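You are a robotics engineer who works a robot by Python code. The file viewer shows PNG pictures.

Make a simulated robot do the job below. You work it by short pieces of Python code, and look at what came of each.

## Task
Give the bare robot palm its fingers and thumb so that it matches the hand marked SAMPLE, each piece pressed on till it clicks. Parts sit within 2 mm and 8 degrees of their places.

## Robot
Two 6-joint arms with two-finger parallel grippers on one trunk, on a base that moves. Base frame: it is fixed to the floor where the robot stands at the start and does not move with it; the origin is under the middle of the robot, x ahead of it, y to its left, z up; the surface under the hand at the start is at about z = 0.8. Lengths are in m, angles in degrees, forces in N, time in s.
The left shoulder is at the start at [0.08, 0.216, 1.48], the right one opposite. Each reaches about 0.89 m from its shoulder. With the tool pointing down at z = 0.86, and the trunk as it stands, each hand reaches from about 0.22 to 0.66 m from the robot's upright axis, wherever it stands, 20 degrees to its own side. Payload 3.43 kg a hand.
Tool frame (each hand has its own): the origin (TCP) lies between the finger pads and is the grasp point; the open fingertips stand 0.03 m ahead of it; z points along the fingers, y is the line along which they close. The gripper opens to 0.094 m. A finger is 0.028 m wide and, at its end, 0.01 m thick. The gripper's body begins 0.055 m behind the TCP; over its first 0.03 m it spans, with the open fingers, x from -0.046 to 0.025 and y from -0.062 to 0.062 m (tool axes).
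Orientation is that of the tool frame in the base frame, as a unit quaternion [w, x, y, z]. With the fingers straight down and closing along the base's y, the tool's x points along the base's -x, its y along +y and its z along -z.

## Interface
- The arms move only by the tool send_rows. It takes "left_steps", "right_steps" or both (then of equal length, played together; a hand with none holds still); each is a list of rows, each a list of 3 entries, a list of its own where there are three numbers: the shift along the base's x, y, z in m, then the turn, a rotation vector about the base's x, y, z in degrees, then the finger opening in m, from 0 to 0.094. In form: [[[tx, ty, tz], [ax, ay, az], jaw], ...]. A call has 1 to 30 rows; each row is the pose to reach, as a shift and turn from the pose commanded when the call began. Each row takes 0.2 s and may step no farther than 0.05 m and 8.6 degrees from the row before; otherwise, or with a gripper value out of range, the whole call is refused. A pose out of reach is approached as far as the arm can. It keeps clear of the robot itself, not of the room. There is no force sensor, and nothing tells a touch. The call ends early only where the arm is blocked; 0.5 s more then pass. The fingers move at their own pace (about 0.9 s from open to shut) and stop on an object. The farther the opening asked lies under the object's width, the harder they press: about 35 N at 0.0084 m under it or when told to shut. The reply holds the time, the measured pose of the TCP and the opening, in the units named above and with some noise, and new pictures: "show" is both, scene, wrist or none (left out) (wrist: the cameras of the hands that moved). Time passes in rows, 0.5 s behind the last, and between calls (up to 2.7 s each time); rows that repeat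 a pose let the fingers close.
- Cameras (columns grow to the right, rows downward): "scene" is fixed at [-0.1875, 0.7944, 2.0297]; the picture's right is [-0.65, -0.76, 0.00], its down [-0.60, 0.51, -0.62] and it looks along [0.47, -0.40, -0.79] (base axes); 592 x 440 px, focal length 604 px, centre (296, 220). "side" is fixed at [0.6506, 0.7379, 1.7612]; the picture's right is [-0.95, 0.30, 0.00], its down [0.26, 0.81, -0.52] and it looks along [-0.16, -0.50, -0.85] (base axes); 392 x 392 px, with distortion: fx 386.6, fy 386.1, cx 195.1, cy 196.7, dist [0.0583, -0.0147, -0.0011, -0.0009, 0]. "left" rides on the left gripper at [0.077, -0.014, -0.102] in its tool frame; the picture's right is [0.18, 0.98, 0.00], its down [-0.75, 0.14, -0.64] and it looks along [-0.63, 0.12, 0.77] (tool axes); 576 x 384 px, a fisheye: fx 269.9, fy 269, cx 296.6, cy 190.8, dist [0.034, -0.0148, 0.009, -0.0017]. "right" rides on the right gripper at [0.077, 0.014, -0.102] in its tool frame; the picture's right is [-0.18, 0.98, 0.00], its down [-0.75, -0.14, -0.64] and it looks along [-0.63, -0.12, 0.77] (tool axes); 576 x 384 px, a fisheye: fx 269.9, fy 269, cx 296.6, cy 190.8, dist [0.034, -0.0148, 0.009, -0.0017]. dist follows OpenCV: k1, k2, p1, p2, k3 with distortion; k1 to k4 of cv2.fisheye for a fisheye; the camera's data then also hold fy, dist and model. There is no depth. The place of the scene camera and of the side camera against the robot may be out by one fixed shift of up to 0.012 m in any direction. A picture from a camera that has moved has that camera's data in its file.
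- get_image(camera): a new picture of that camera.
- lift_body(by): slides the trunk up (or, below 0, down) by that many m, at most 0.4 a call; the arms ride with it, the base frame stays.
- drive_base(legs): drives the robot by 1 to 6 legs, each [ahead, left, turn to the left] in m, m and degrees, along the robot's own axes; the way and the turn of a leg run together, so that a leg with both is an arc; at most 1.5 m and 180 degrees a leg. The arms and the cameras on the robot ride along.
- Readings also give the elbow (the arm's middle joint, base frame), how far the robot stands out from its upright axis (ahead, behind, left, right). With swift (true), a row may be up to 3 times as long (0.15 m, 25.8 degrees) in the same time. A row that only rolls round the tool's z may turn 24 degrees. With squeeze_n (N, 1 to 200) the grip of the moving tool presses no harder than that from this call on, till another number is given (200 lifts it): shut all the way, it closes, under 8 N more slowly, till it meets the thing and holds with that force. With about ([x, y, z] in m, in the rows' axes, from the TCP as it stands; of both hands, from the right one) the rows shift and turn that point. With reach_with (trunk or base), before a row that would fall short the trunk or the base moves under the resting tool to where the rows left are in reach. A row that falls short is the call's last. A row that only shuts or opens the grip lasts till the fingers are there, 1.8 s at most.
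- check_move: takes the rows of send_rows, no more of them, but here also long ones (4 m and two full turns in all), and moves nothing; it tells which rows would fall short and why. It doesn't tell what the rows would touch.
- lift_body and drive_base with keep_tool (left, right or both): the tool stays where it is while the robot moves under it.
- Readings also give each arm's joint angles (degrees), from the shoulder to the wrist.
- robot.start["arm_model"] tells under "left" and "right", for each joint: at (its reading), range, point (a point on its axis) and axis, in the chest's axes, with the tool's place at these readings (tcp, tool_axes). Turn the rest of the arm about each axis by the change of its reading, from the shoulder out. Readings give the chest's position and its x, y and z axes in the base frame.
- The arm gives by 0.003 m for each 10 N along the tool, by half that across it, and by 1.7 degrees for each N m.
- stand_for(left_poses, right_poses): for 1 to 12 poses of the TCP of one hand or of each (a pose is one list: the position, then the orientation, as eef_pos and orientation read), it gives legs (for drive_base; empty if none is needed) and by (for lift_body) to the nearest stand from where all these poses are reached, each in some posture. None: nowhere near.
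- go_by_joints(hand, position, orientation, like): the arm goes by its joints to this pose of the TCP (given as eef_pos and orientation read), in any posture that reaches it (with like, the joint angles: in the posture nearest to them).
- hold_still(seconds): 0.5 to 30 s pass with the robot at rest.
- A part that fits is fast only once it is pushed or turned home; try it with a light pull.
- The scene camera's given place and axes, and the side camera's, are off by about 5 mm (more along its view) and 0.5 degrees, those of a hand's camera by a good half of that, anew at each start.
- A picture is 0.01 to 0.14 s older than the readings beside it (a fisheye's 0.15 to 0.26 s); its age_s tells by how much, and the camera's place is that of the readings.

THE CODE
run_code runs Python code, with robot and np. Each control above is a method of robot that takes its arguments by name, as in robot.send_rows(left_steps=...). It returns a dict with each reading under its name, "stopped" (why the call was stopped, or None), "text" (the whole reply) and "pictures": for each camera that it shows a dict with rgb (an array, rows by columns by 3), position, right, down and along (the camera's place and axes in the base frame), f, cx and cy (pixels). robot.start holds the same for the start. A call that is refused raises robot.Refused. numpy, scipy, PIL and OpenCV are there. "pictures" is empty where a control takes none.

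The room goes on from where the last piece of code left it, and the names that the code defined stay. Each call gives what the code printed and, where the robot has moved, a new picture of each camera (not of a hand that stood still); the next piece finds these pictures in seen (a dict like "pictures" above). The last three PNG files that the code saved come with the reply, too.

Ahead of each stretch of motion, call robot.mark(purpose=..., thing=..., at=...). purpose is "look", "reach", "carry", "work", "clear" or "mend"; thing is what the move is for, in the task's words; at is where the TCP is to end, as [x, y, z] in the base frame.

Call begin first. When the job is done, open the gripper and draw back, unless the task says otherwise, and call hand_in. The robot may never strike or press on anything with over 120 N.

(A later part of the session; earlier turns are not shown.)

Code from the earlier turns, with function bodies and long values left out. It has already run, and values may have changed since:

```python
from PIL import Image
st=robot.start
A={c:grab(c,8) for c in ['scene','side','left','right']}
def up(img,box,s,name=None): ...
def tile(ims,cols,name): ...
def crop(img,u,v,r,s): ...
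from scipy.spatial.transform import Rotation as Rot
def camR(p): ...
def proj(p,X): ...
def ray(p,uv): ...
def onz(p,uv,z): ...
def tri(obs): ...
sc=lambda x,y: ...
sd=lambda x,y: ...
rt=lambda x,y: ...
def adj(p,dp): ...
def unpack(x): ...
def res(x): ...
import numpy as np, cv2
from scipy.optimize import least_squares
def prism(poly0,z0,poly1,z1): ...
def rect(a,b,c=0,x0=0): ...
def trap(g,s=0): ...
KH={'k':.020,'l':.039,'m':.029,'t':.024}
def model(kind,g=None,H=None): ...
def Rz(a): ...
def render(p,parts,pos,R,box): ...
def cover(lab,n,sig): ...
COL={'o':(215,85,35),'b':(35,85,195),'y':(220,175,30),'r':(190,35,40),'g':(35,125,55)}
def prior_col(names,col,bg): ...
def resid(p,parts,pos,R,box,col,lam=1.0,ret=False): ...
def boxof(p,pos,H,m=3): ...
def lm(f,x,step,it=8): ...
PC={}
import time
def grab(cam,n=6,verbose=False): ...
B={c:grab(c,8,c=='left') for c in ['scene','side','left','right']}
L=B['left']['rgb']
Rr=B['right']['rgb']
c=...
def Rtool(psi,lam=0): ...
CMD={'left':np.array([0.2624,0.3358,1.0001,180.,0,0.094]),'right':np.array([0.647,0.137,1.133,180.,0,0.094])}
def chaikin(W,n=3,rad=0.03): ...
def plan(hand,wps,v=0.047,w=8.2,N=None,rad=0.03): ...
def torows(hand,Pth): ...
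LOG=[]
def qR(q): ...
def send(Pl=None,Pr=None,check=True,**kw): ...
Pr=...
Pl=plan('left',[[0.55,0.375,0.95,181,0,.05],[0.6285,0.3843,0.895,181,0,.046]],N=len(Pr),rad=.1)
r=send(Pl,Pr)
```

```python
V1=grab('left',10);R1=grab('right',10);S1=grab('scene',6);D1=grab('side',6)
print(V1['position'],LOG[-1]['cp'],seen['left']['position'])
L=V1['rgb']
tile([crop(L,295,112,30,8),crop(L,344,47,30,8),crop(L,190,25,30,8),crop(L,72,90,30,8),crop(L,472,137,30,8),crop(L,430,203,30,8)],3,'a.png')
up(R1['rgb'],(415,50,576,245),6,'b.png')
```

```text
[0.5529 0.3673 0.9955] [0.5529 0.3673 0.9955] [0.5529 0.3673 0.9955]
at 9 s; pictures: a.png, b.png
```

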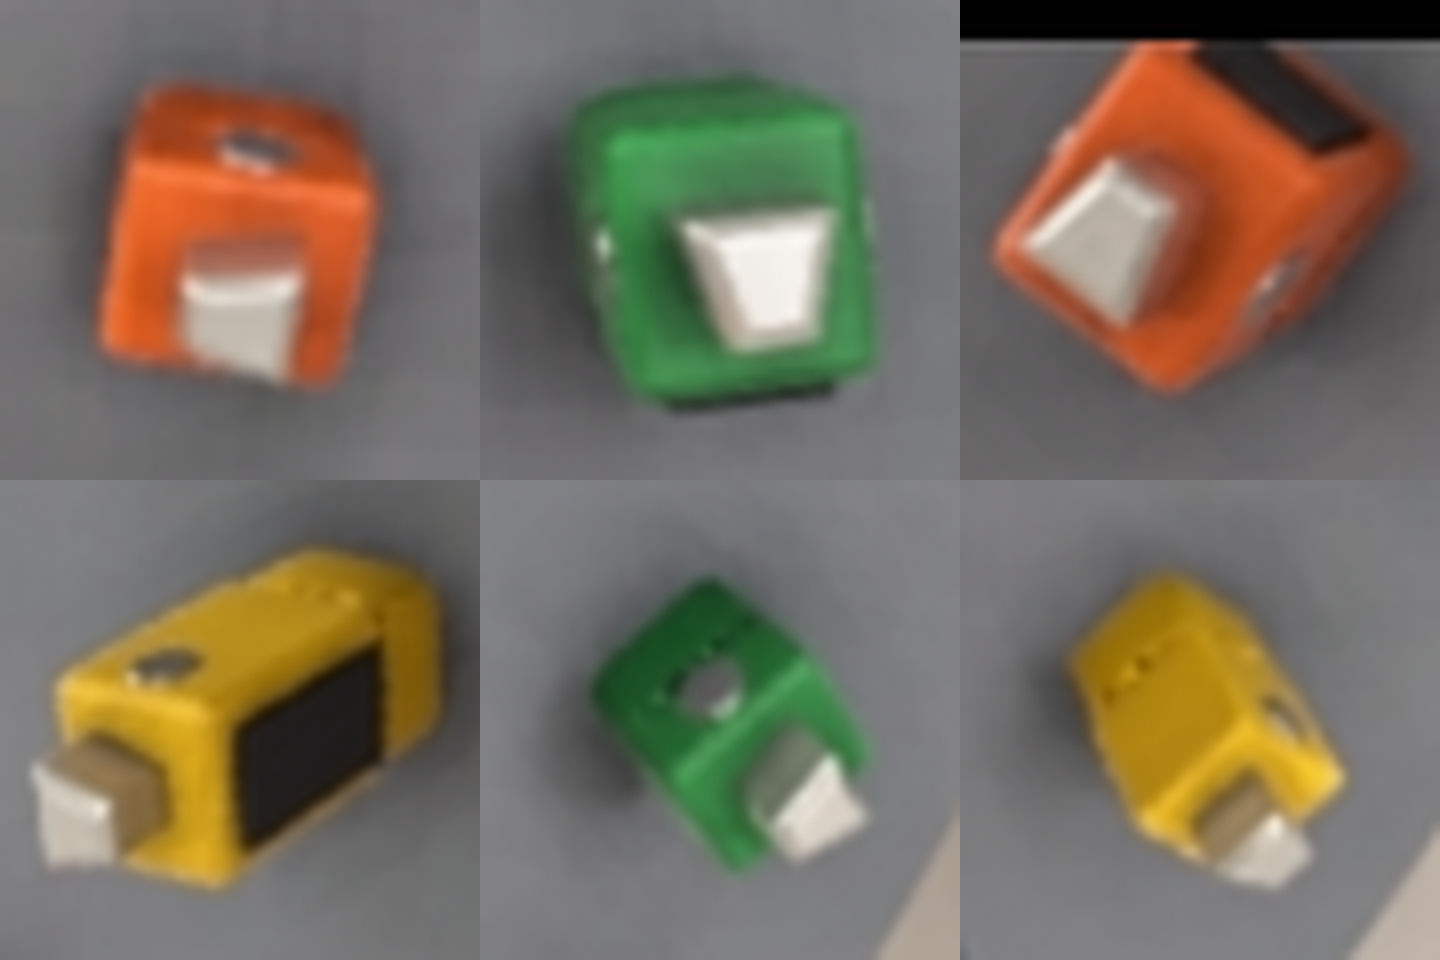

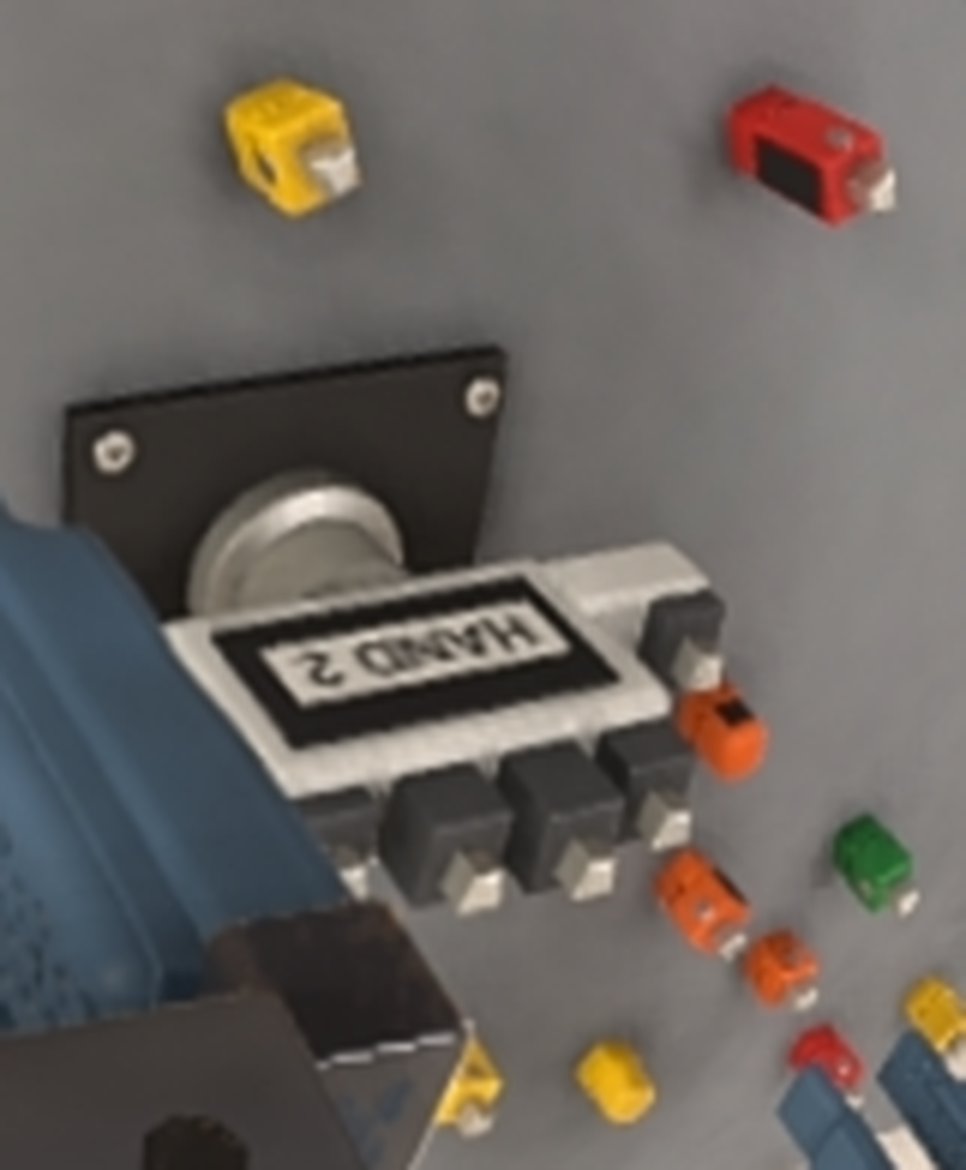

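```python
G=dict(a=.0115,b=.010,c=.0015,hp=.008,pf=.005,pb=.005,pn=.003,pw=.006,ch=.001,padw=.007,padt=.001,bc=.001,Hk=.020,Hm=.029,Hl=.039,Ht=.024,l0=.012,l1=.035,m0=.011,m1=.024,t0=.009,t1=.016,tw=.005,tc=.003,th=.006,pinz=.006,pinr=.003)
def disc(y,z,r,sgn):
    an=np.linspace(0,2*np.pi,10,endpoint=False)*(-sgn)
    return np.c_[r*np.cos(an),np.full(10,y),z+r*np.sin(an)],[list(range(10))]
def model(kind,g=None):
    g=g or G;H=g['H'+kind];parts=[]
    r=rect(g['a'],g['b'],g['c']);r2=rect(g['a']-g['bc'],g['b']-g['bc'],g['c'])
    if kind=='t':
        parts.append(('body',)+prism(r,0,r,H-g['th']));parts.append(('cap',)+prism(r,H-g['th'],rect(g['a']-g['tc'],g['b']-g['tc'],g['c']+.001),H))
    else:
        parts.append(('body',)+prism(r,0,r,H-g['bc']));parts.append(('cap',)+prism(r,H-g['bc'],r2,H))
        parts.append(('pinA',)+disc(g['b']+.0004,H-g['pinz'],g['pinr'],1));parts.append(('pinB',)+disc(-g['b']-.0004,H-g['pinz'],g['pinr'],-1))
        parts.append(('peg',)+prism(trap(g),H,trap(g),H+g['hp']-g['ch']));parts.append(('pgc',)+prism(trap(g),H+g['hp']-g['ch'],trap(g,g['ch']),H+g['hp']))
    if kind in 'lmt':
        q=rect(g['padt']/2,g['tw'] if kind=='t' else g['padw'],0,g['a']+g['padt']/2)
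        parts.append(('pad',)+prism(q,g[kind+'0'],q,g[kind+'1']))
    return parts
def prior_col(names,col,bg):
    return np.array([bg if n=='bg' else (205,202,192) if n.startswith('pgc') else (130,125,115) if n[:3] in('peg','pin') else (40,38,38) if n.startswith('pad') else COL[col] for n in names],float)
COL['d']=(60,60,64)
def resid(p,parts,pos,R,box,col,lam=1.0,ret=False,mask=None):
    x0,y0,x1,y1=box;I=p['rgb'][y0:y1,x0:x1].reshape(-1,3).astype(np.float32)
    lab,names=render(p,parts,pos,R,box);M=cover(lab,len(names),.7)
    c0=prior_col(names,col,np.median(I,0));n=len(names)
    # smooth background terms, and a soft shadow round the foot
    h,w=y1-y0,x1-x0;yy,xx=np.mgrid[0:h,0:w];xx=(xx.ravel()/w-.5);yy=(yy.ravel()/h-.5);bg=M[:,0]
    sh=cv2.GaussianBlur(1-bg.reshape(h,w),(0,0),max(h,w)/10).ravel()*bg
    M=np.c_[M,bg*xx,bg*yy,sh,sh*xx*2,sh*yy*2];c0=np.r_[c0,np.zeros((5,3))]
    L=np.array([lam*(5 if n.startswith('pad') else 1) for n in names]+[lam*.3]*5)
    if mask is not None:
        m=mask[y0:y1,x0:x1].reshape(-1,1);Mw=M*m;Iw=I*m
    else: Mw,Iw=M,I
    c=c0+np.linalg.solve(Mw.T@Mw+np.diag(L),Mw.T@(Iw-Mw@c0))
    if ret: return (M@c).reshape(h,w,3)
    return np.r_[(Mw@c-Iw).ravel(),(np.sqrt(L)[:,None]*(c-c0)).ravel()]
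ZT=0.8
def fit1(p,n,x0=None,g=None,mask=None,it=8,z=None):
    z=ZT if z is None else z
    x0=np.r_[PC[n][:2],np.radians(PC[n][2])] if x0 is None else x0
    parts=model(n[1],g)
    for rep in range(2):
        b=boxof(p,np.r_[x0[:2],z],G['H'+n[1]],4)
        x0,c=lm(lambda x:resid(p,parts,np.r_[x[:2],z],Rz(x[2]),b,n[0],mask=mask),x0,[.0003,.0003,.03],it)
    return x0,b,c
def showfit(p,parts,pos,R,b,col,s=6,mask=None):
    m=resid(p,parts,pos,R,b,col,ret=True,mask=mask);I=p['rgb'][b[1]:b[3],b[0]:b[2]]
    o=np.hstack([I,np.clip(m,0,255).astype(np.uint8)]);sc_=min(470/o.shape[1],300/o.shape[0])
    return Image.fromarray(o).resize((int(o.shape[1]*sc_),int(o.shape[0]*sc_)),Image.BICUBIC)
t0=time.time()
obs=[(V1,n) for n in['ok','gm','om','yl','gk','ym','bk','rk']]+[(B['left'],n) for n in['rl','gl','yk','ot']]
F={}
for i,(p,n) in enumerate(obs): F[i]=fit1(p,n)
keys=['a','b','c','hp','pf','pb','pn','pw','ch','padw','padt','bc','Hk','Hm','Hl','l0','l1','m0','m1','pinz','pinr']
def geofit(obs,F,keys,iters=4):
    global G
    for rep in range(iters):
        Hs=np.zeros((len(keys),)*2);gs=np.zeros(len(keys));tot=0
        for i,(p,n) in enumerate(obs):
            x,b,_=F[i];f=lambda x,g:resid(p,model(n[1],g),np.r_[x[:2],ZT],Rz(x[2]),b,n[0])
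            r0=f(x,G);tot+=r0@r0;stp=np.array([.0003,.0003,.03])
            Jx=np.stack([(f(x+np.eye(3)[k]*stp[k],G)-f(x-np.eye(3)[k]*stp[k],G))/2 for k in range(3)],1)
            Jg=np.stack([(f(x,{**G,k:G[k]+.0002})-f(x,{**G,k:G[k]-.0002}))/2 for k in keys],1)
            Jg=Jg-Jx@np.linalg.lstsq(Jx,Jg,rcond=None)[0]
            Hs+=Jg.T@Jg;gs+=Jg.T@r0
        d=-np.linalg.solve(Hs+300*np.eye(len(keys)),gs)*.0002*1.3
        G={**G,**{k:max(.0003,G[k]+np.clip(dd,-.001,.001)) for k,dd in zip(keys,d)}}
        for i,(p,n) in enumerate(obs): F[i]=fit1(p,n,F[i][0],it=3)
        print(int(tot),{k:round(float(G[k])*1000,2) for k in keys})
geofit(obs,F,keys,5)
for i,(p,n) in enumerate(obs): print(n,F[i][0][:2],np.degrees(F[i][0][2])%360,PC[n])
tile([showfit(p,model(n[1]),np.r_[F[i][0][:2],ZT],Rz(F[i][0][2]),F[i][1],n[0]) for i,(p,n) in enumerate(obs)],3,'a.png');print(time.time()-t0)
```

```text
10528593 {'a': 11.15, 'b': 9.99, 'c': 1.72, 'hp': 9.0, 'pf': 4.87, 'pb': 5.2, 'pn': 3.23, 'pw': 5.68, 'ch': 1.29, 'padw': 6.39, 'padt': 1.45, 'bc': 1.47, 'Hk': 19.91, 'Hm': 28.24, 'Hl': 38.26, 'l0': 11.78, 'l1': 34.63, 'm0': 10.76, 'm1': 24.25, 'pinz': 5.38, 'pinr': 3.93}
8474801 {'a': 10.96, 'b': 10.08, 'c': 1.88, 'hp': 9.6, 'pf': 4.77, 'pb': 5.22, 'pn': 3.16, 'pw': 5.53, 'ch': 1.47, 'padw': 6.51, 'padt': 1.42, 'bc': 1.95, 'Hk': 20.22, 'Hm': 27.96, 'Hl': 38.02, 'l0': 11.34, 'l1': 34.45, 'm0': 10.05, 'm1': 23.25, 'pinz': 5.16, 'pinr': 4.27}
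7937458 {'a': 10.94, 'b': 10.14, 'c': 2.01, 'hp': 9.79, 'pf': 4.72, 'pb': 5.14, 'pn': 3.17, 'pw': 5.5, 'ch': 1.73, 'padw': 6.51, 'padt': 1.45, 'bc': 2.2, 'Hk': 20.49, 'Hm': 28.08, 'Hl': 38.1, 'l0': 11.07, 'l1': 34.36, 'm0': 9.5, 'm1': 22.31, 'pinz': 5.5, 'pinr': 4.17}
7828978 {'a': 10.95, 'b': 10.15, 'c': 2.1, 'hp': 9.82, 'pf': 4.7, 'pb': 5.06, 'pn': 3.19, 'pw': 5.47, 'ch': 1.84, 'padw': 6.56, 'padt': 1.46, 'bc': 2.35, 'Hk': 20.7, 'Hm': 28.12, 'Hl': 38.19, 'l0': 11.03, 'l1': 34.35, 'm0': 9.04, 'm1': 22.01, 'pinz': 5.61, 'pinr': 4.18}
7807940 {'a': 10.98, 'b': 10.17, 'c': 2.17, 'hp': 9.73, 'pf': 4.73, 'pb': 5.03, 'pn': 3.18, 'pw': 5.5, 'ch': 1.87, 'padw': 6.56, 'padt': 1.42, 'bc': 2.47, 'Hk': 20.86, 'Hm': 28.06, 'Hl': 38.37, 'l0': 11.04, 'l1': 34.44, 'm0': 8.6, 'm1': 21.94, 'pinz': 5.69, 'pinr': 4.18}
ok [0.6303 0.3805] 271.89098236171844 [  0.6285   0.3843 271.1462]
gm [0.5754 0.4022] 20.657484416432602 [ 0.5729  0.4057 20.8012]
om [0.574 0.301] 146.811655399301 [  0.5711   0.3047 147.3066]
yl [0.6277 0.1965] 81.36489135391874 [ 0.6248  0.2002 80.835 ]
gk [0.614  0.5363] 332.0304447969219 [  0.6125   0.5428 333.7701]
ym [0.6916 0.5296] 71.09491085222804 [ 0.6909  0.5359 73.2489]
bk [0.7236 0.1779] 251.50288415707618 [  0.7207   0.1812 246.46  ]
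rk [0.6939 0.1098] 232.50339994482948 [  0.6916   0.1135 234.2168]
rl [0.2951 0.2297] 292.99591897820153 [  0.2945   0.2307 292.7693]
gl [0.3125 0.3806] 210.4855942135047 [  0.3107   0.3819 208.1725]
yk [0.2977 0.0671] 23.67675759263782 [ 0.2973  0.0683 25.415 ]
ot [0.4938 0.2762] 188.99527894655935 [  0.4921   0.278  198.5048]
70.42984890937805
at 9 s; pictures: a.png
```

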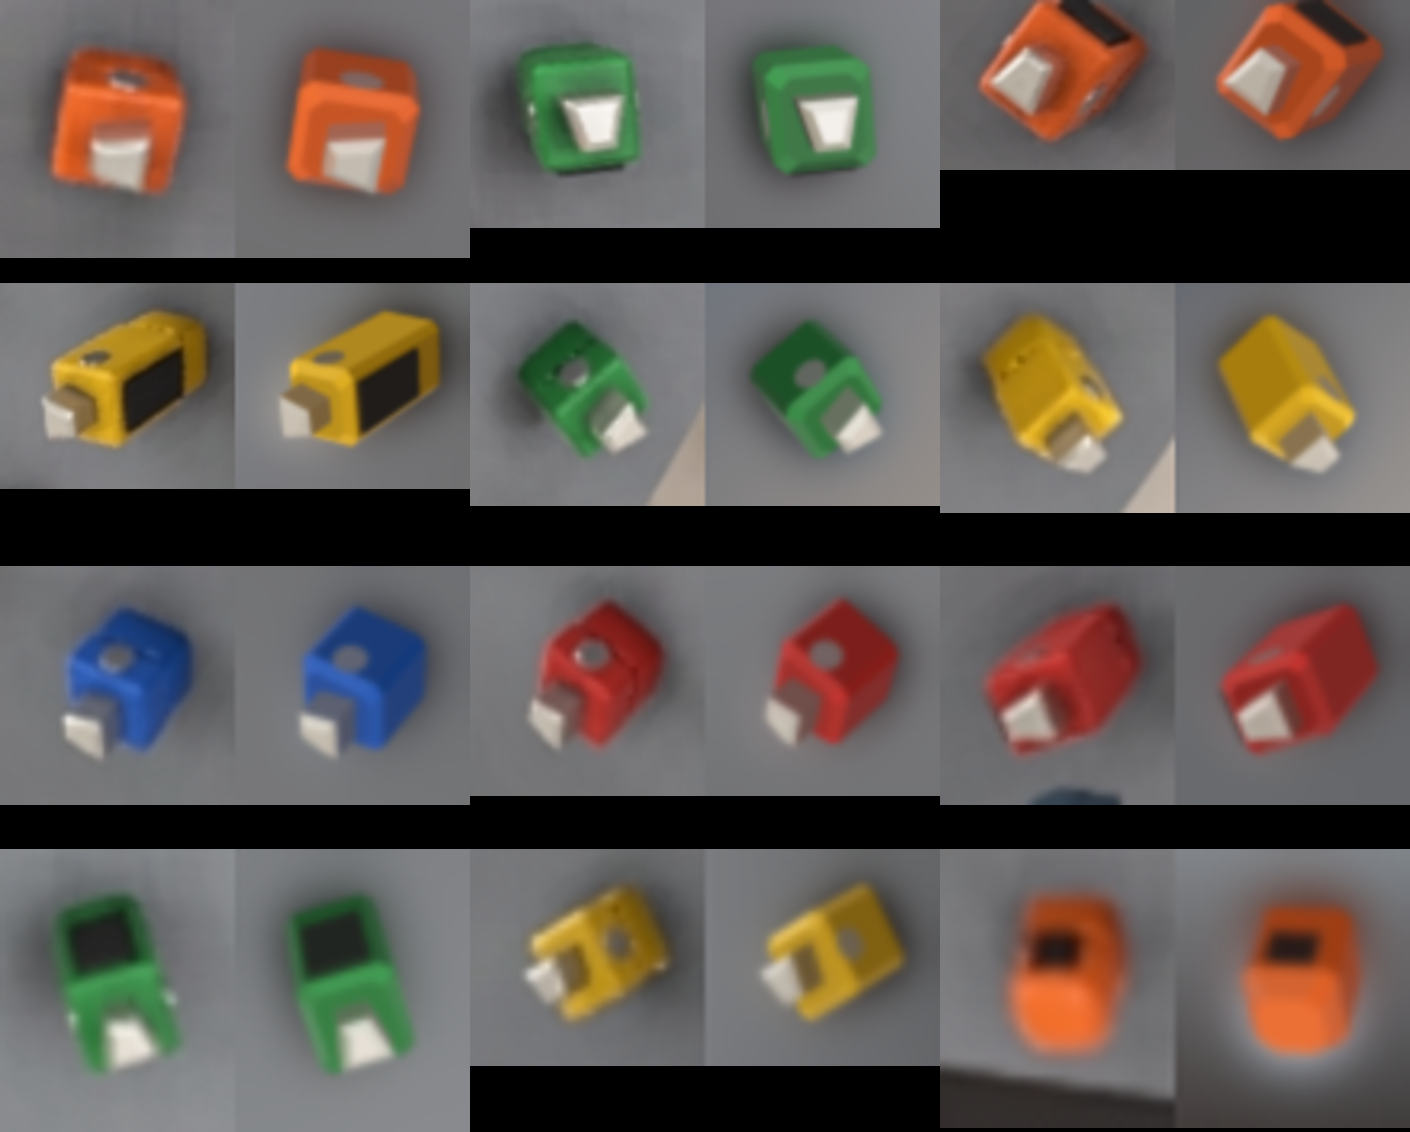

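```python
def camT(pos,ax):
    return dict(position=np.array(pos),right=ax[0],down=ax[1],along=ax[2],f=269.9,fy=269.,cx=296.6,cy=190.8,dist=A['left']['dist'],model='fisheye')
R0=Rtool(180)
# nominal extrinsic from readings
ex=[(R0.T@(A['left']['position']-st['left_eef_pos']),camR(A['left'])@qR(st['left_orientation'])),(LOG[-1]['R'].T@(LOG[-1]['cp']-LOG[-1]['pos']),LOG[-1]['cR']@LOG[-1]['R'])]
print(ex)
cT=camT(*ex[1])
def draw(p,img,box,s,lines,name=None):
    im=np.array(up(img,box,s))
    for Xs,col in lines:
        uv=(proj(p,Xs)-box[:2]+.5)*s-.5
        cv2.polylines(im,[np.round(uv*16).astype(np.int32)],False,col,1,cv2.LINE_AA,4)
    im=Image.fromarray(im)
    if name:im.save(name)
    return im
def fl(op):
    out=[]
    for sg in(1,-1):
        y=sg*op/2
        out.append(([[.014,y,z] for z in np.linspace(-.03,.03,7)]+[[-.014,y,z] for z in np.linspace(.03,-.03,7)],(255,255,0)))
        out.append(([[.014,y,.03],[.014,y+sg*.01,.03]],(255,0,0)))
    return out
draw(cT,V1['rgb'],(160,100,420,260),5,fl(.0499),'a.png')
draw(cT,B['left']['rgb'],(120,100,460,260),4,fl(.0938),'b.png')
```

```text
[(array([ 0.0778, -0.0141, -0.101 ]), array([[ 0.1833,  0.9831,  0.0011],
       [-0.7549,  0.1415, -0.6404],
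       [-0.6297,  0.1165,  0.7681]])), (array([ 0.0759, -0.0162, -0.1008]), array([[ 0.1852,  0.9827,  0.0012],
       [-0.7539,  0.1429, -0.6413],
       [-0.6304,  0.1178,  0.7673]]))]
at 9 s; pictures: a.png, b.png
```

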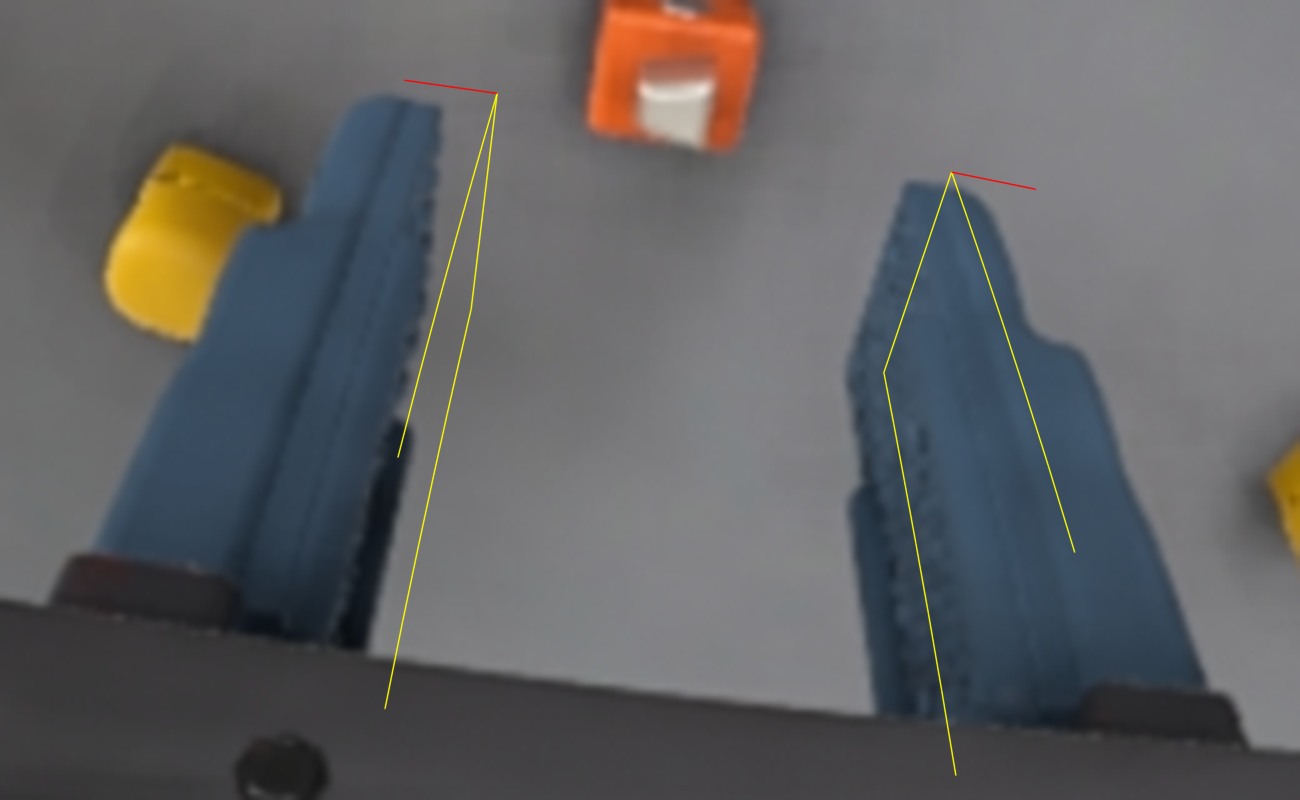

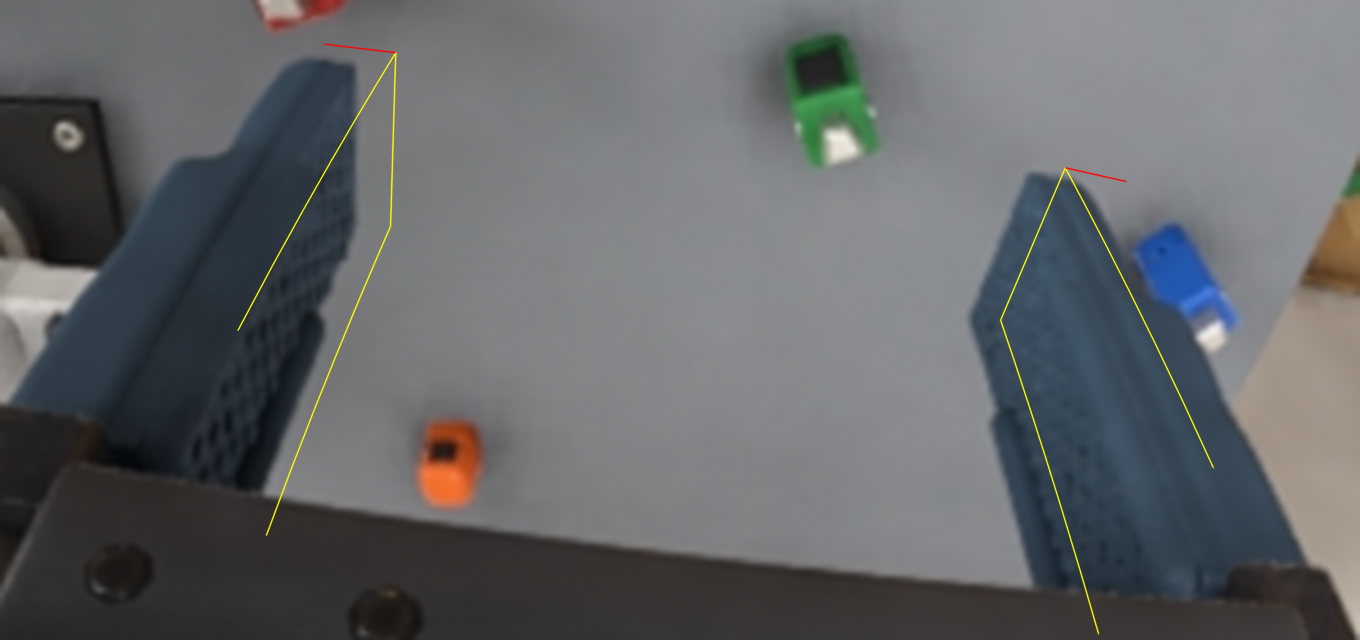

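```python
print(R1['position'],camR(R1))
robot.mark(purpose='reach',thing='orange thumb knuckle piece',at=[0.6291,0.3852,0.835])
Pl=plan('left',[[0.6291,0.3852,0.835,182,0,.046]],v=.03)
Pl=np.vstack([Pl,np.r_[Pl[-1][:5],0]])
r=send(Pl)
V2=grab('left',10);LOG[-1]['img']=V2;LOG[0]['img']=V1
print(V2['position'],r['left_orientation'])
up(V2['rgb'],(200,70,400,250),6,'a.png')
```

```text
[ 0.1858 -0.1353  1.1368] [[ 0.1827  0.9832  0.0014]
 [ 0.7527 -0.1407  0.6432]
 [ 0.6325 -0.1165 -0.7657]]
STOPPED stopped in row 4 (left hand): the arm was blocked; the commanded pose is now the measured one time: 10.0
left_eef_pos: [0.6299, 0.386, 0.8617]
left_orientation: [-0.002, -0.012, 1.0, -0.003]
left_opening: 0.0458
left_joint angles: [8.8, 27.5, 0.0, 49.4, 0.3, -77.2, -7.5]
left_elbow: [0.3327, 0.3399, 1.1741]
right_eef_pos: [0.264, -0.1474, 1.0348]
right_orientation: [0.0, 0.0, 1.0, -0.001]
right_opening: 0.0937
right_joint angles: [11.2, -35.0, 0.0, 145.9, 0.0, -110.9, -11.3]
right_elbow: [-0.0407, -0.0866, 1.1614]
left joints allow a turn about the tool's z of: [160.0, -180.0]
trunk travel left (down, up): [-0.811, 0.029]
robot x, y, heading: [0.0572, 0.0905, 0.0]
stands out: [0.621, 0.388, 0.366, 0.366]
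chest position: [0.0568, 0.0937, 1.4789]
chest axes: [[1.0, -0.0008, -0.0002], [0.0008, 1.0, -0.0001], [0.0002, 0.0001, 1.0]]
stopped in row 4 (left hand): the arm was blocked; the commanded pose is now the measured one
t 10.0 cmd [  0.6285   0.3843   0.895  181.       0.       0.046 ] meas [0.6299, 0.386, 0.8617] open 0.0458 chest z 1.4789 j [8.8, 27.5, 0.0, 49.4, 0.3, -77.2, -7.5]
[0.5531 0.368  0.9644] [-0.002, -0.012, 1.0, -0.003]
at 10 s; pictures: scene, left, side, a.png
```

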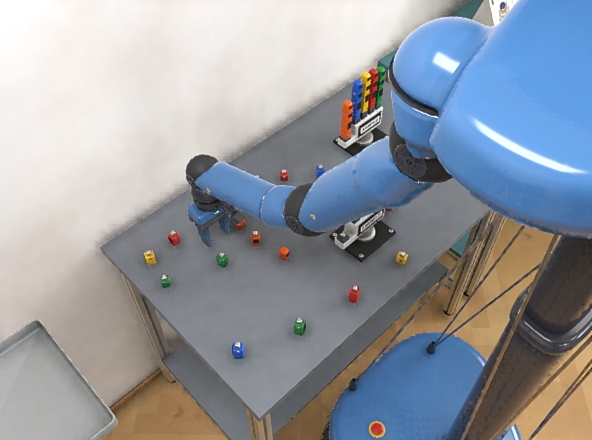

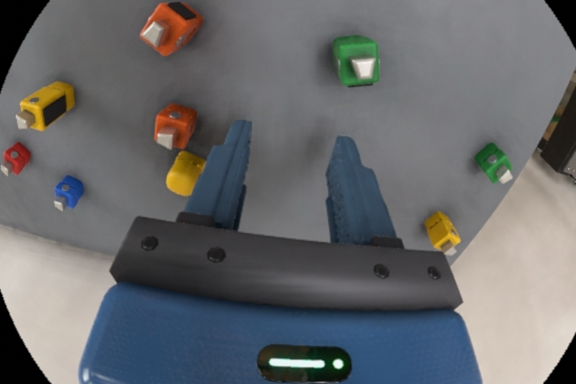

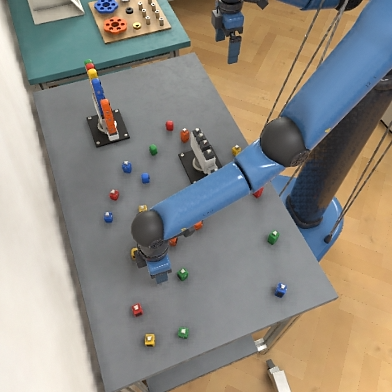

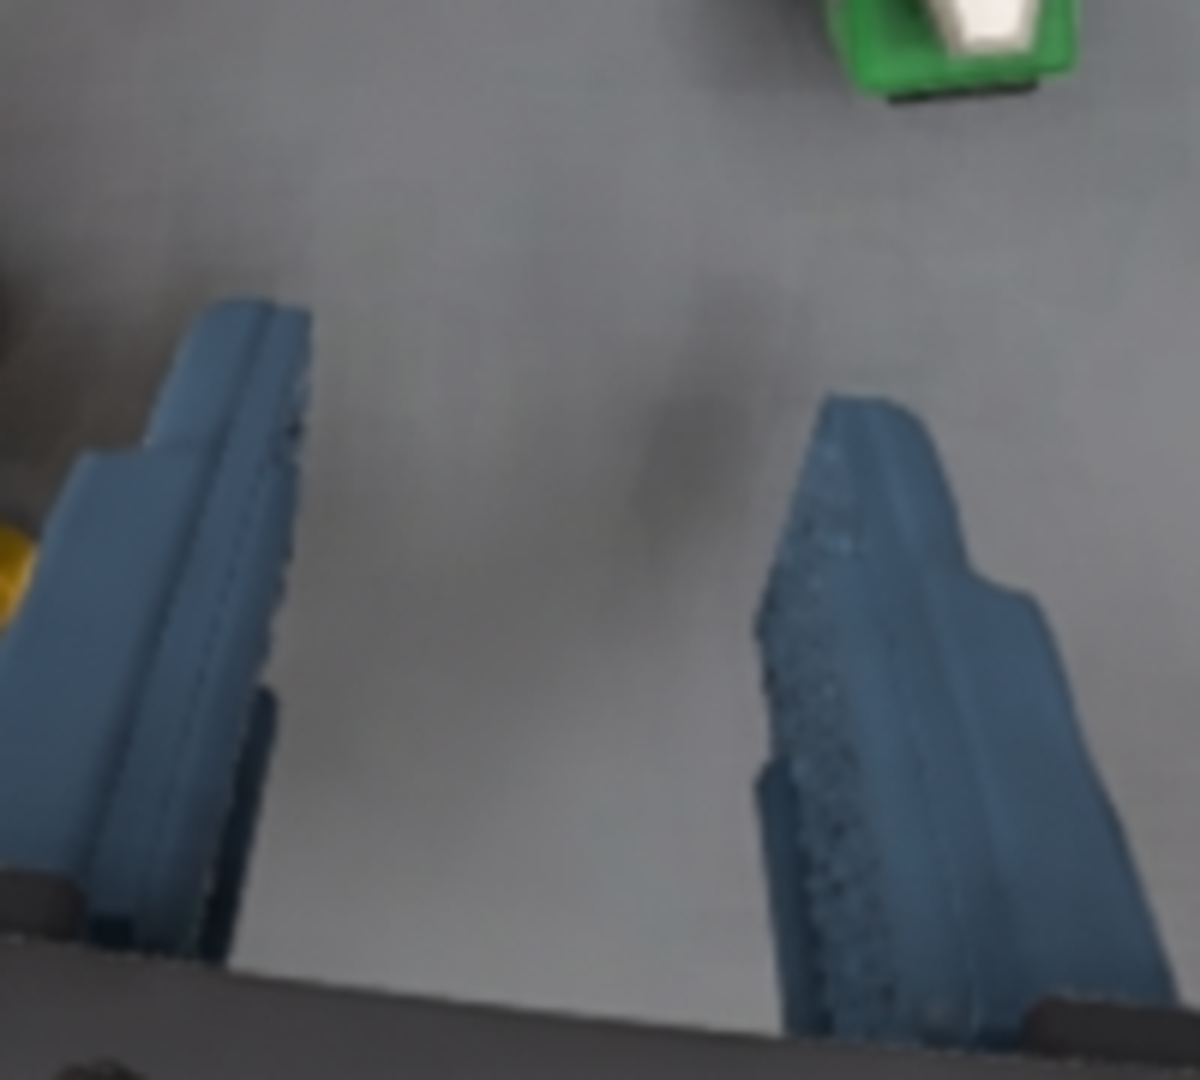

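```python
print(torows('left',Pl))
S2=grab('scene',4);D2=grab('side',4)
X=onz(V2,[(167,140)],.83)[0];print(X)
best=min([fit1(V2,'ok',np.r_[X[:2],np.radians(a)],it=5) for a in(0,90,180,270)],key=lambda t:t[2])
print(best[0][:2],np.degrees(best[0][2])%360)
ims=[showfit(V2,model('k'),np.r_[best[0][:2],ZT],Rz(best[0][2]),best[1],'o')]
for i,(p,n) in enumerate(obs[:8]):
    if n=='ok':continue
    x,b,c=fit1(V2,n,F[i][0]);print(n,x[:2],np.degrees(x[2])%360,(x[:2]-F[i][0][:2])*1000)
    ims.append(showfit(V2,model(n[1]),np.r_[x[:2],ZT],Rz(x[2]),b,n[0]))
tile(ims,3,'a.png')
tile([up(S1['rgb'],(170,170,300,280),5),up(S2['rgb'],(170,170,300,280),5),up(D1['rgb'],(100,190,230,300),5),up(D2['rgb'],(100,190,230,300),5)],2,'b.png')
up(V2['rgb'],(120,0,280,210),5,'c.png')
```

```text
[[[9.230769230772484e-05, 0.00013846153846153175, -0.009230769230769265], [0.0, 0.0, 0.15384615384615988], 0.046], [[0.000300000000000078, 0.00045000000000000595, -0.030000000000000027], [0.0, 0.0, 0.49999999999999434], 0.046], [[0.0005076923076923201, 0.0007615384615384801, -0.05076923076923079], [0.0, 0.0, 0.8461538461538287], 0.046], [[0.0006000000000000449, 0.0009000000000000119, -0.06000000000000005], [0.0, 0.0, 0.9999999999999887], 0.046], [[0.0006000000000000449, 0.0009000000000000119, -0.06000000000000005], [0.0, 0.0, 0.9999999999999887], 0.0]]
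[0.6398 0.3058 0.83  ]
[0.6406 0.303 ] 261.2316995474552
gm [0.5768 0.4051] 20.929836876718532 [1.4084 2.8938]
om [0.5751 0.3016] 147.13617231597075 [1.0774 0.6227]
yl [0.6294 0.196 ] 81.25478545451908 [ 1.772  -0.4986]
gk [0.6163 0.5428] 333.2185905419487 [2.3445 6.4723]
ym [0.6966 0.5365] 70.46642088070891 [4.9914 6.8871]
bk [0.7264 0.1776] 251.92043942015889 [ 2.8267 -0.305 ]
rk [0.6958 0.1093] 231.25511503681332 [ 1.8606 -0.5013]
at 10 s; pictures: a.png, b.png, c.png
```

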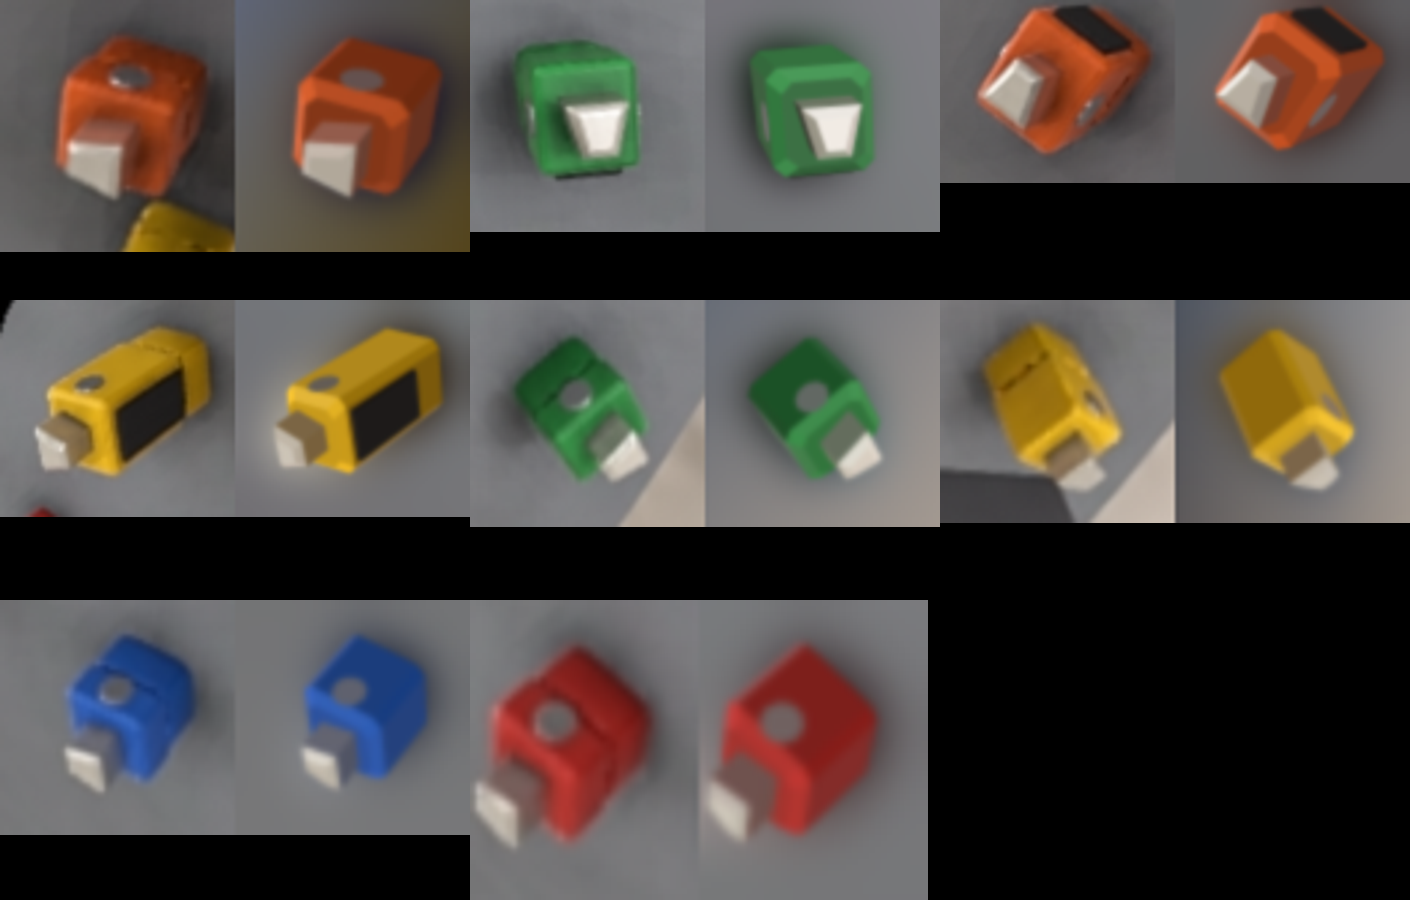

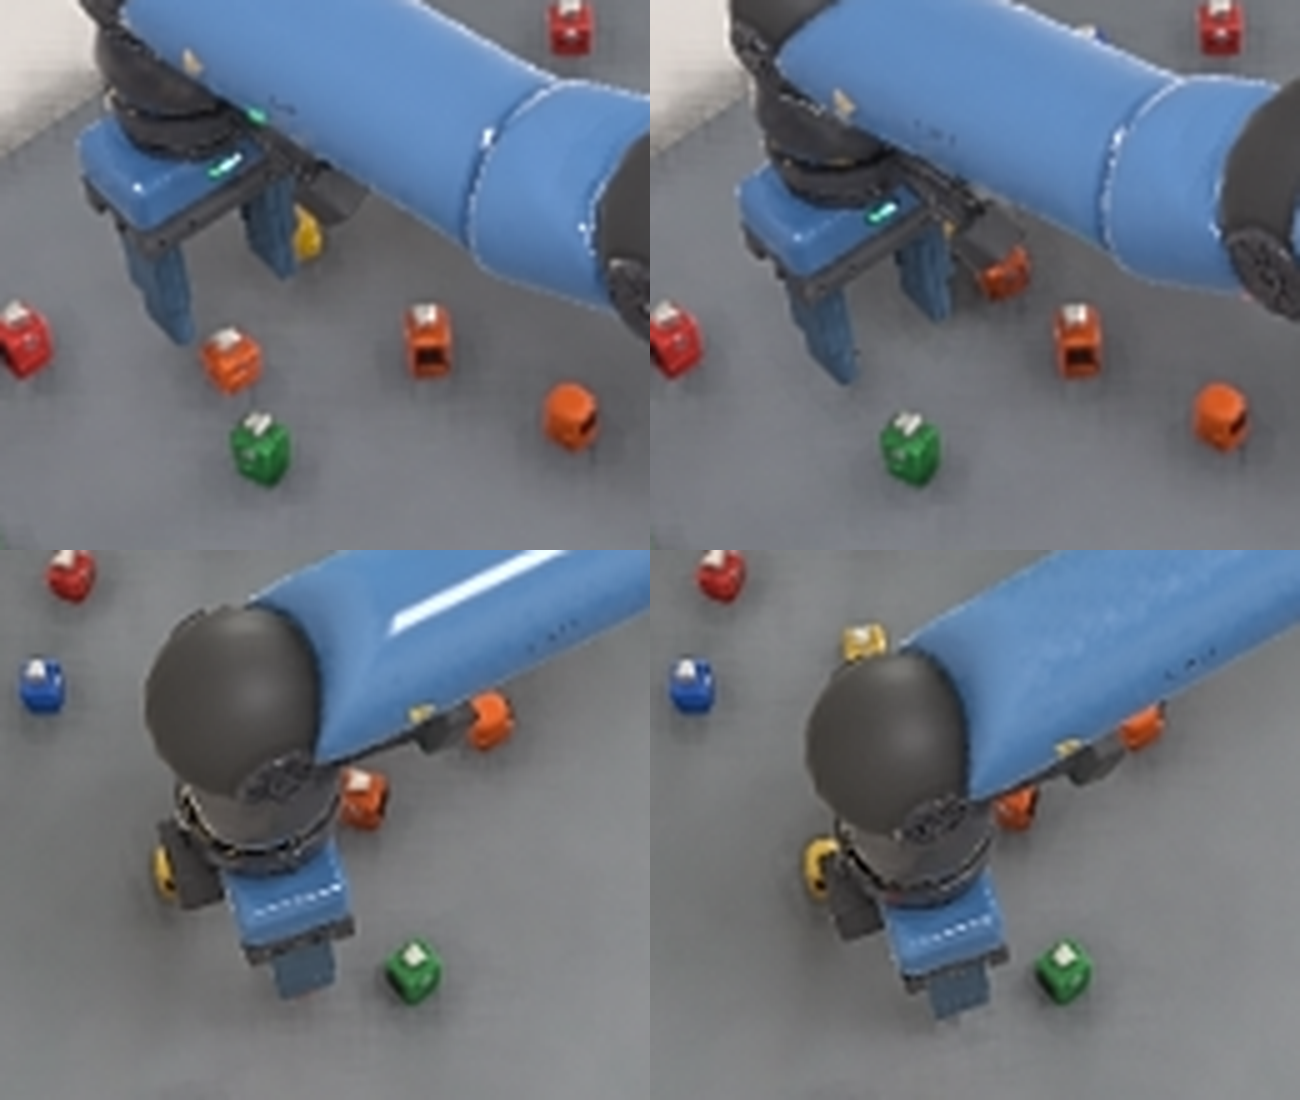

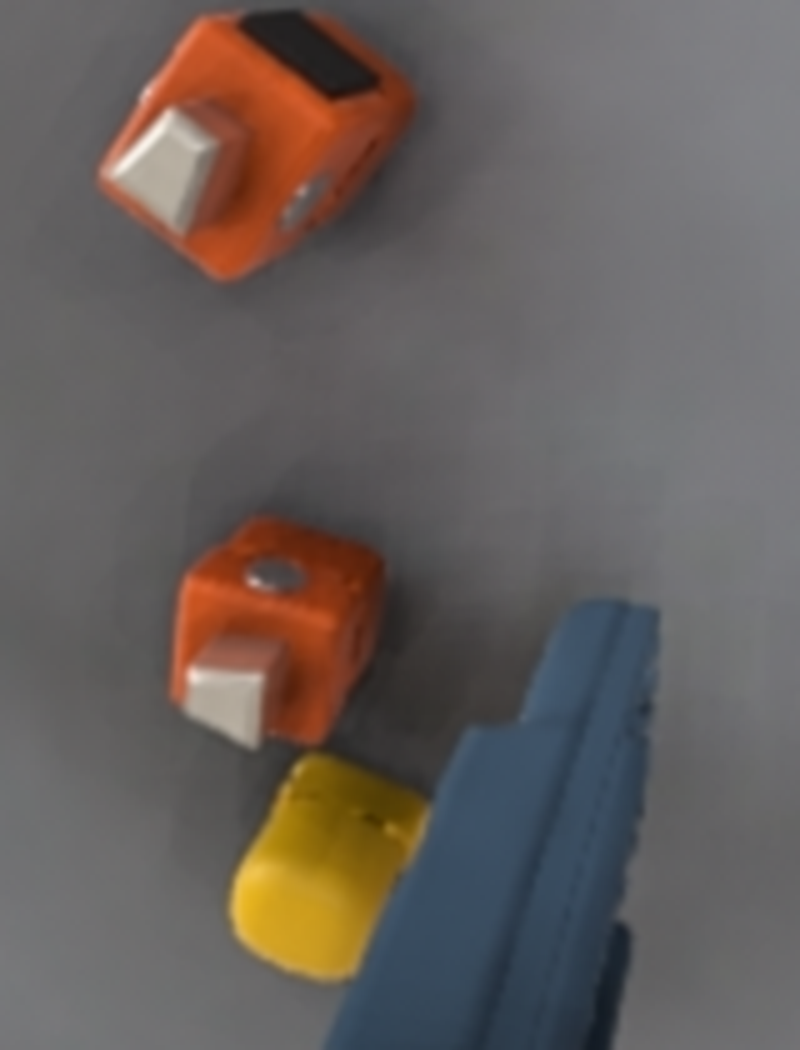

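```python
# finger mask of the left camera: anything of the gripper's own
def gmask(p):
    I=cv2.GaussianBlur(p['rgb'],(0,0),.8).astype(int)
    return np.ones(I.shape[:2],np.float32)
VIEWS=[]
def addview(p,pos,R,names,x0s={}):
    ms={}
    for n in names:
        x,b,c=fit1(p,n,x0s.get(n),it=5)
        key=n if not(n=='ok' and p is V2) else 'ok2'
        ms[key]=proj(p,np.r_[x[:2],ZT+G['H'+n[1]]])[0]
    VIEWS.append(dict(p=p,pos=np.array(pos),R=R,ms=ms))
addview(A['left'],st['left_eef_pos'],qR(st['left_orientation']),['rl','yk','bl'])
addview(B['left'],[0.2634,0.3374,1.0001],qR([0.001,0,1,0]),['rl','gl','yk','ot'])
addview(V1,LOG[0]['pos'],LOG[0]['R'],['ok','gm','om','yl','gk','ym','bk','rk'])
addview(V2,LOG[1]['pos'],LOG[1]['R'],['ok','gm','om','yl','gk','ym','bk','rk'],{'ok':best[0]})
E0p=np.array([.077,-.014,-.1015]);E0R=camR(dict(right=ex[0][1][0]+ex[1][1][0],down=ex[0][1][1]+ex[1][1][1],along=ex[0][1][2]+ex[1][1][2]))
def mkcam(pos,R,Ep,ER,rgb=None):
    c=camT(pos+R@Ep,ER@R.T);c['rgb']=rgb;return c
for v in VIEWS:
    Rc=camR(v['p']).T@E0R;pc=v['p']['position']-Rc@E0p
    print('cam-derived minus reading',(pc-v['pos'])*1000,np.degrees(Rot.from_matrix(Rc@v['R'].T).as_rotvec()))
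# relative pose V1->V2 from pictures alone
nm=['gm','om','yl','gk','ym','bk','rk'];c1=V1
Xs=np.array([onz(c1,VIEWS[2]['ms'][n],ZT+G['H'+n[1]])[0] for n in nm])
s=least_squares(lambda d:(proj(adj(V2,d),Xs)-np.array([VIEWS[3]['ms'][n] for n in nm])).ravel(),np.zeros(6))
print(s.x[:3]*1000,np.degrees(s.x[3:]),s.fun)
print('move by pictures',(V2['position']+s.x[:3]-V1['position'])*1000,'by readings',((LOG[1]['pos']+LOG[1]['R']@E0p)-(LOG[0]['pos']+LOG[0]['R']@E0p))*1000,'by cam',(V2['position']-V1['position'])*1000)
print('turn by pictures',np.degrees(Rot.from_matrix(camR(adj(V2,s.x)).T@camR(V1)).as_rotvec()),'readings',np.degrees(Rot.from_matrix(LOG[1]['R']@LOG[0]['R'].T).as_rotvec()),'cam',np.degrees(Rot.from_matrix(camR(V2).T@camR(V1)).as_rotvec()))
```

```text
cam-derived minus reading [-0.6446 -0.182  -0.3932] [-0.0035  0.0345 -0.0563]
cam-derived minus reading [-1.6597 -1.8442 -0.2857] [ 0.0566  0.0399 -0.0329]
cam-derived minus reading [ 1.1441 -2.1437 -0.6817] [ 0.0041 -0.0344  0.0563]
cam-derived minus reading [-0.3717 -2.581   0.9738] [ 0.0931 -0.1074  0.0186]
[-0.8807 -1.1666 -3.0229] [-0.3416 -0.0593  0.0218] [-0.1248 -0.1427  0.1966  0.0392 -0.1706  0.0566  0.1519  0.2126 -0.1081 -0.1377 -0.0125 -0.0158  0.0686  0.0377]
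move by pictures [ -0.6807  -0.4666 -34.1229] by readings [  1.8554   1.2448 -32.6347] by cam [  0.2   0.7 -31.1]
turn by pictures [-0.4844  0.0969  0.5562] readings [-0.2308  0.2281  0.5727] cam [-0.1425  0.1545  0.5349]
at 10 s; pictures: none, as the robot has not moved
```

```python
CMDR={'left':None,'right':None}
def torows(hand,Pth):
    c=CMD[hand];R0=Rtool(c[3],c[4]) if CMDR[hand] is None else CMDR[hand];rows=[];prev=np.zeros(3)
    for q in Pth:
        rv=Rot.from_matrix(Rtool(q[3],q[4])@R0.T).as_rotvec();n=np.linalg.norm(rv)
        if n>1e-6:
            alt=rv*(1-2*np.pi/n)
            if np.linalg.norm(alt-prev)<np.linalg.norm(rv-prev):rv=alt
        prev=rv
        rows.append([[float(x) for x in q[:3]-c[:3]],[float(x) for x in np.degrees(rv)],float(np.clip(q[5],0,.094))])
    return rows
def resync(r,jaw):
    R=qR(r['left_orientation']);y=R[:,1];psi=np.degrees(np.arctan2(y[0],-y[1]));psi+=360*np.round((CMD['left'][3]-psi)/360)
    CMD['left']=np.r_[r['left_eef_pos'],psi,CMD['left'][4],jaw];CMDR['left']=R
def send(Pl=None,Pr=None,check=True,**kw):
    a={}
    if Pl is not None:a['left_steps']=torows('left',Pl)
    if Pr is not None:a['right_steps']=torows('right',Pr)
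    if check:
        c=robot.check_move(**a)
        if 'would fall short' in c['text']: raise RuntimeError('CHECK: '+c['text'])
    r=robot.send_rows(**a,**kw)
    if r['stopped']:
        print('STOPPED',r['stopped']);resync(r,CMD['left'][5])
    else:
        if Pl is not None:CMD['left']=np.array(Pl[-1],float);CMDR['left']=None
        if Pr is not None:CMD['right']=np.array(Pr[-1],float)
    LOG.append(dict(cmd=CMD['left'].copy(),pos=np.array(r['left_eef_pos']),R=qR(r['left_orientation']),t=r['time'],op=r['left_opening'],j=r['left_joint angles'],chest=r['chest position']))
    c=CMD['left'];e=LOG[-1]
    print('t',r['time'],'cmd',c,'err mm',np.round((e['pos']-c[:3])*1000,1),'rot',np.round(np.degrees(Rot.from_matrix(e['R']@Rtool(c[3],c[4]).T).as_rotvec()),2),'open',r['left_opening'],'chest z',r['chest position'][2],'j',r['left_joint angles'])
    return r
def look(n=8):
    p=grab('left',n);LOG[-1]['img']=p;return p
resync(r,.046);print(CMD['left'])
PC['ok']=np.array([0.6406,0.303,261.2])
robot.mark(purpose='mend',thing='orange thumb knuckle piece',at=[0.640,0.306,0.885])
c=CMD['left']
r=send(plan('left',[[c[0],c[1],0.89,180,0,.046],[0.640,0.306,0.885,171.2,0,.046]],v=.035,rad=.02))
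V3=look()
x,b,_=fit1(V3,'ok');print(x[:2],np.degrees(x[2]),V3['position'])
up(V3['rgb'],(200,50,400,230),5,'a.png')
```

```text
[  0.6299   0.386    0.8617 181.3757   0.       0.046 ]
t 11.4 cmd [  0.64    0.306   0.885 171.2     0.      0.046] err mm [ 0.7 -0.6  1.6] rot [ 0.33 -0.14  0.42] open 0.0458 chest z 1.4789 j [-0.5, 26.7, 0.0, 55.0, -0.4, -81.7, -7.8]
[0.6417 0.3007] 254.69173541231805 [0.5615 0.3011 0.986 ]
at 11 s; pictures: scene, left, side, a.png
```

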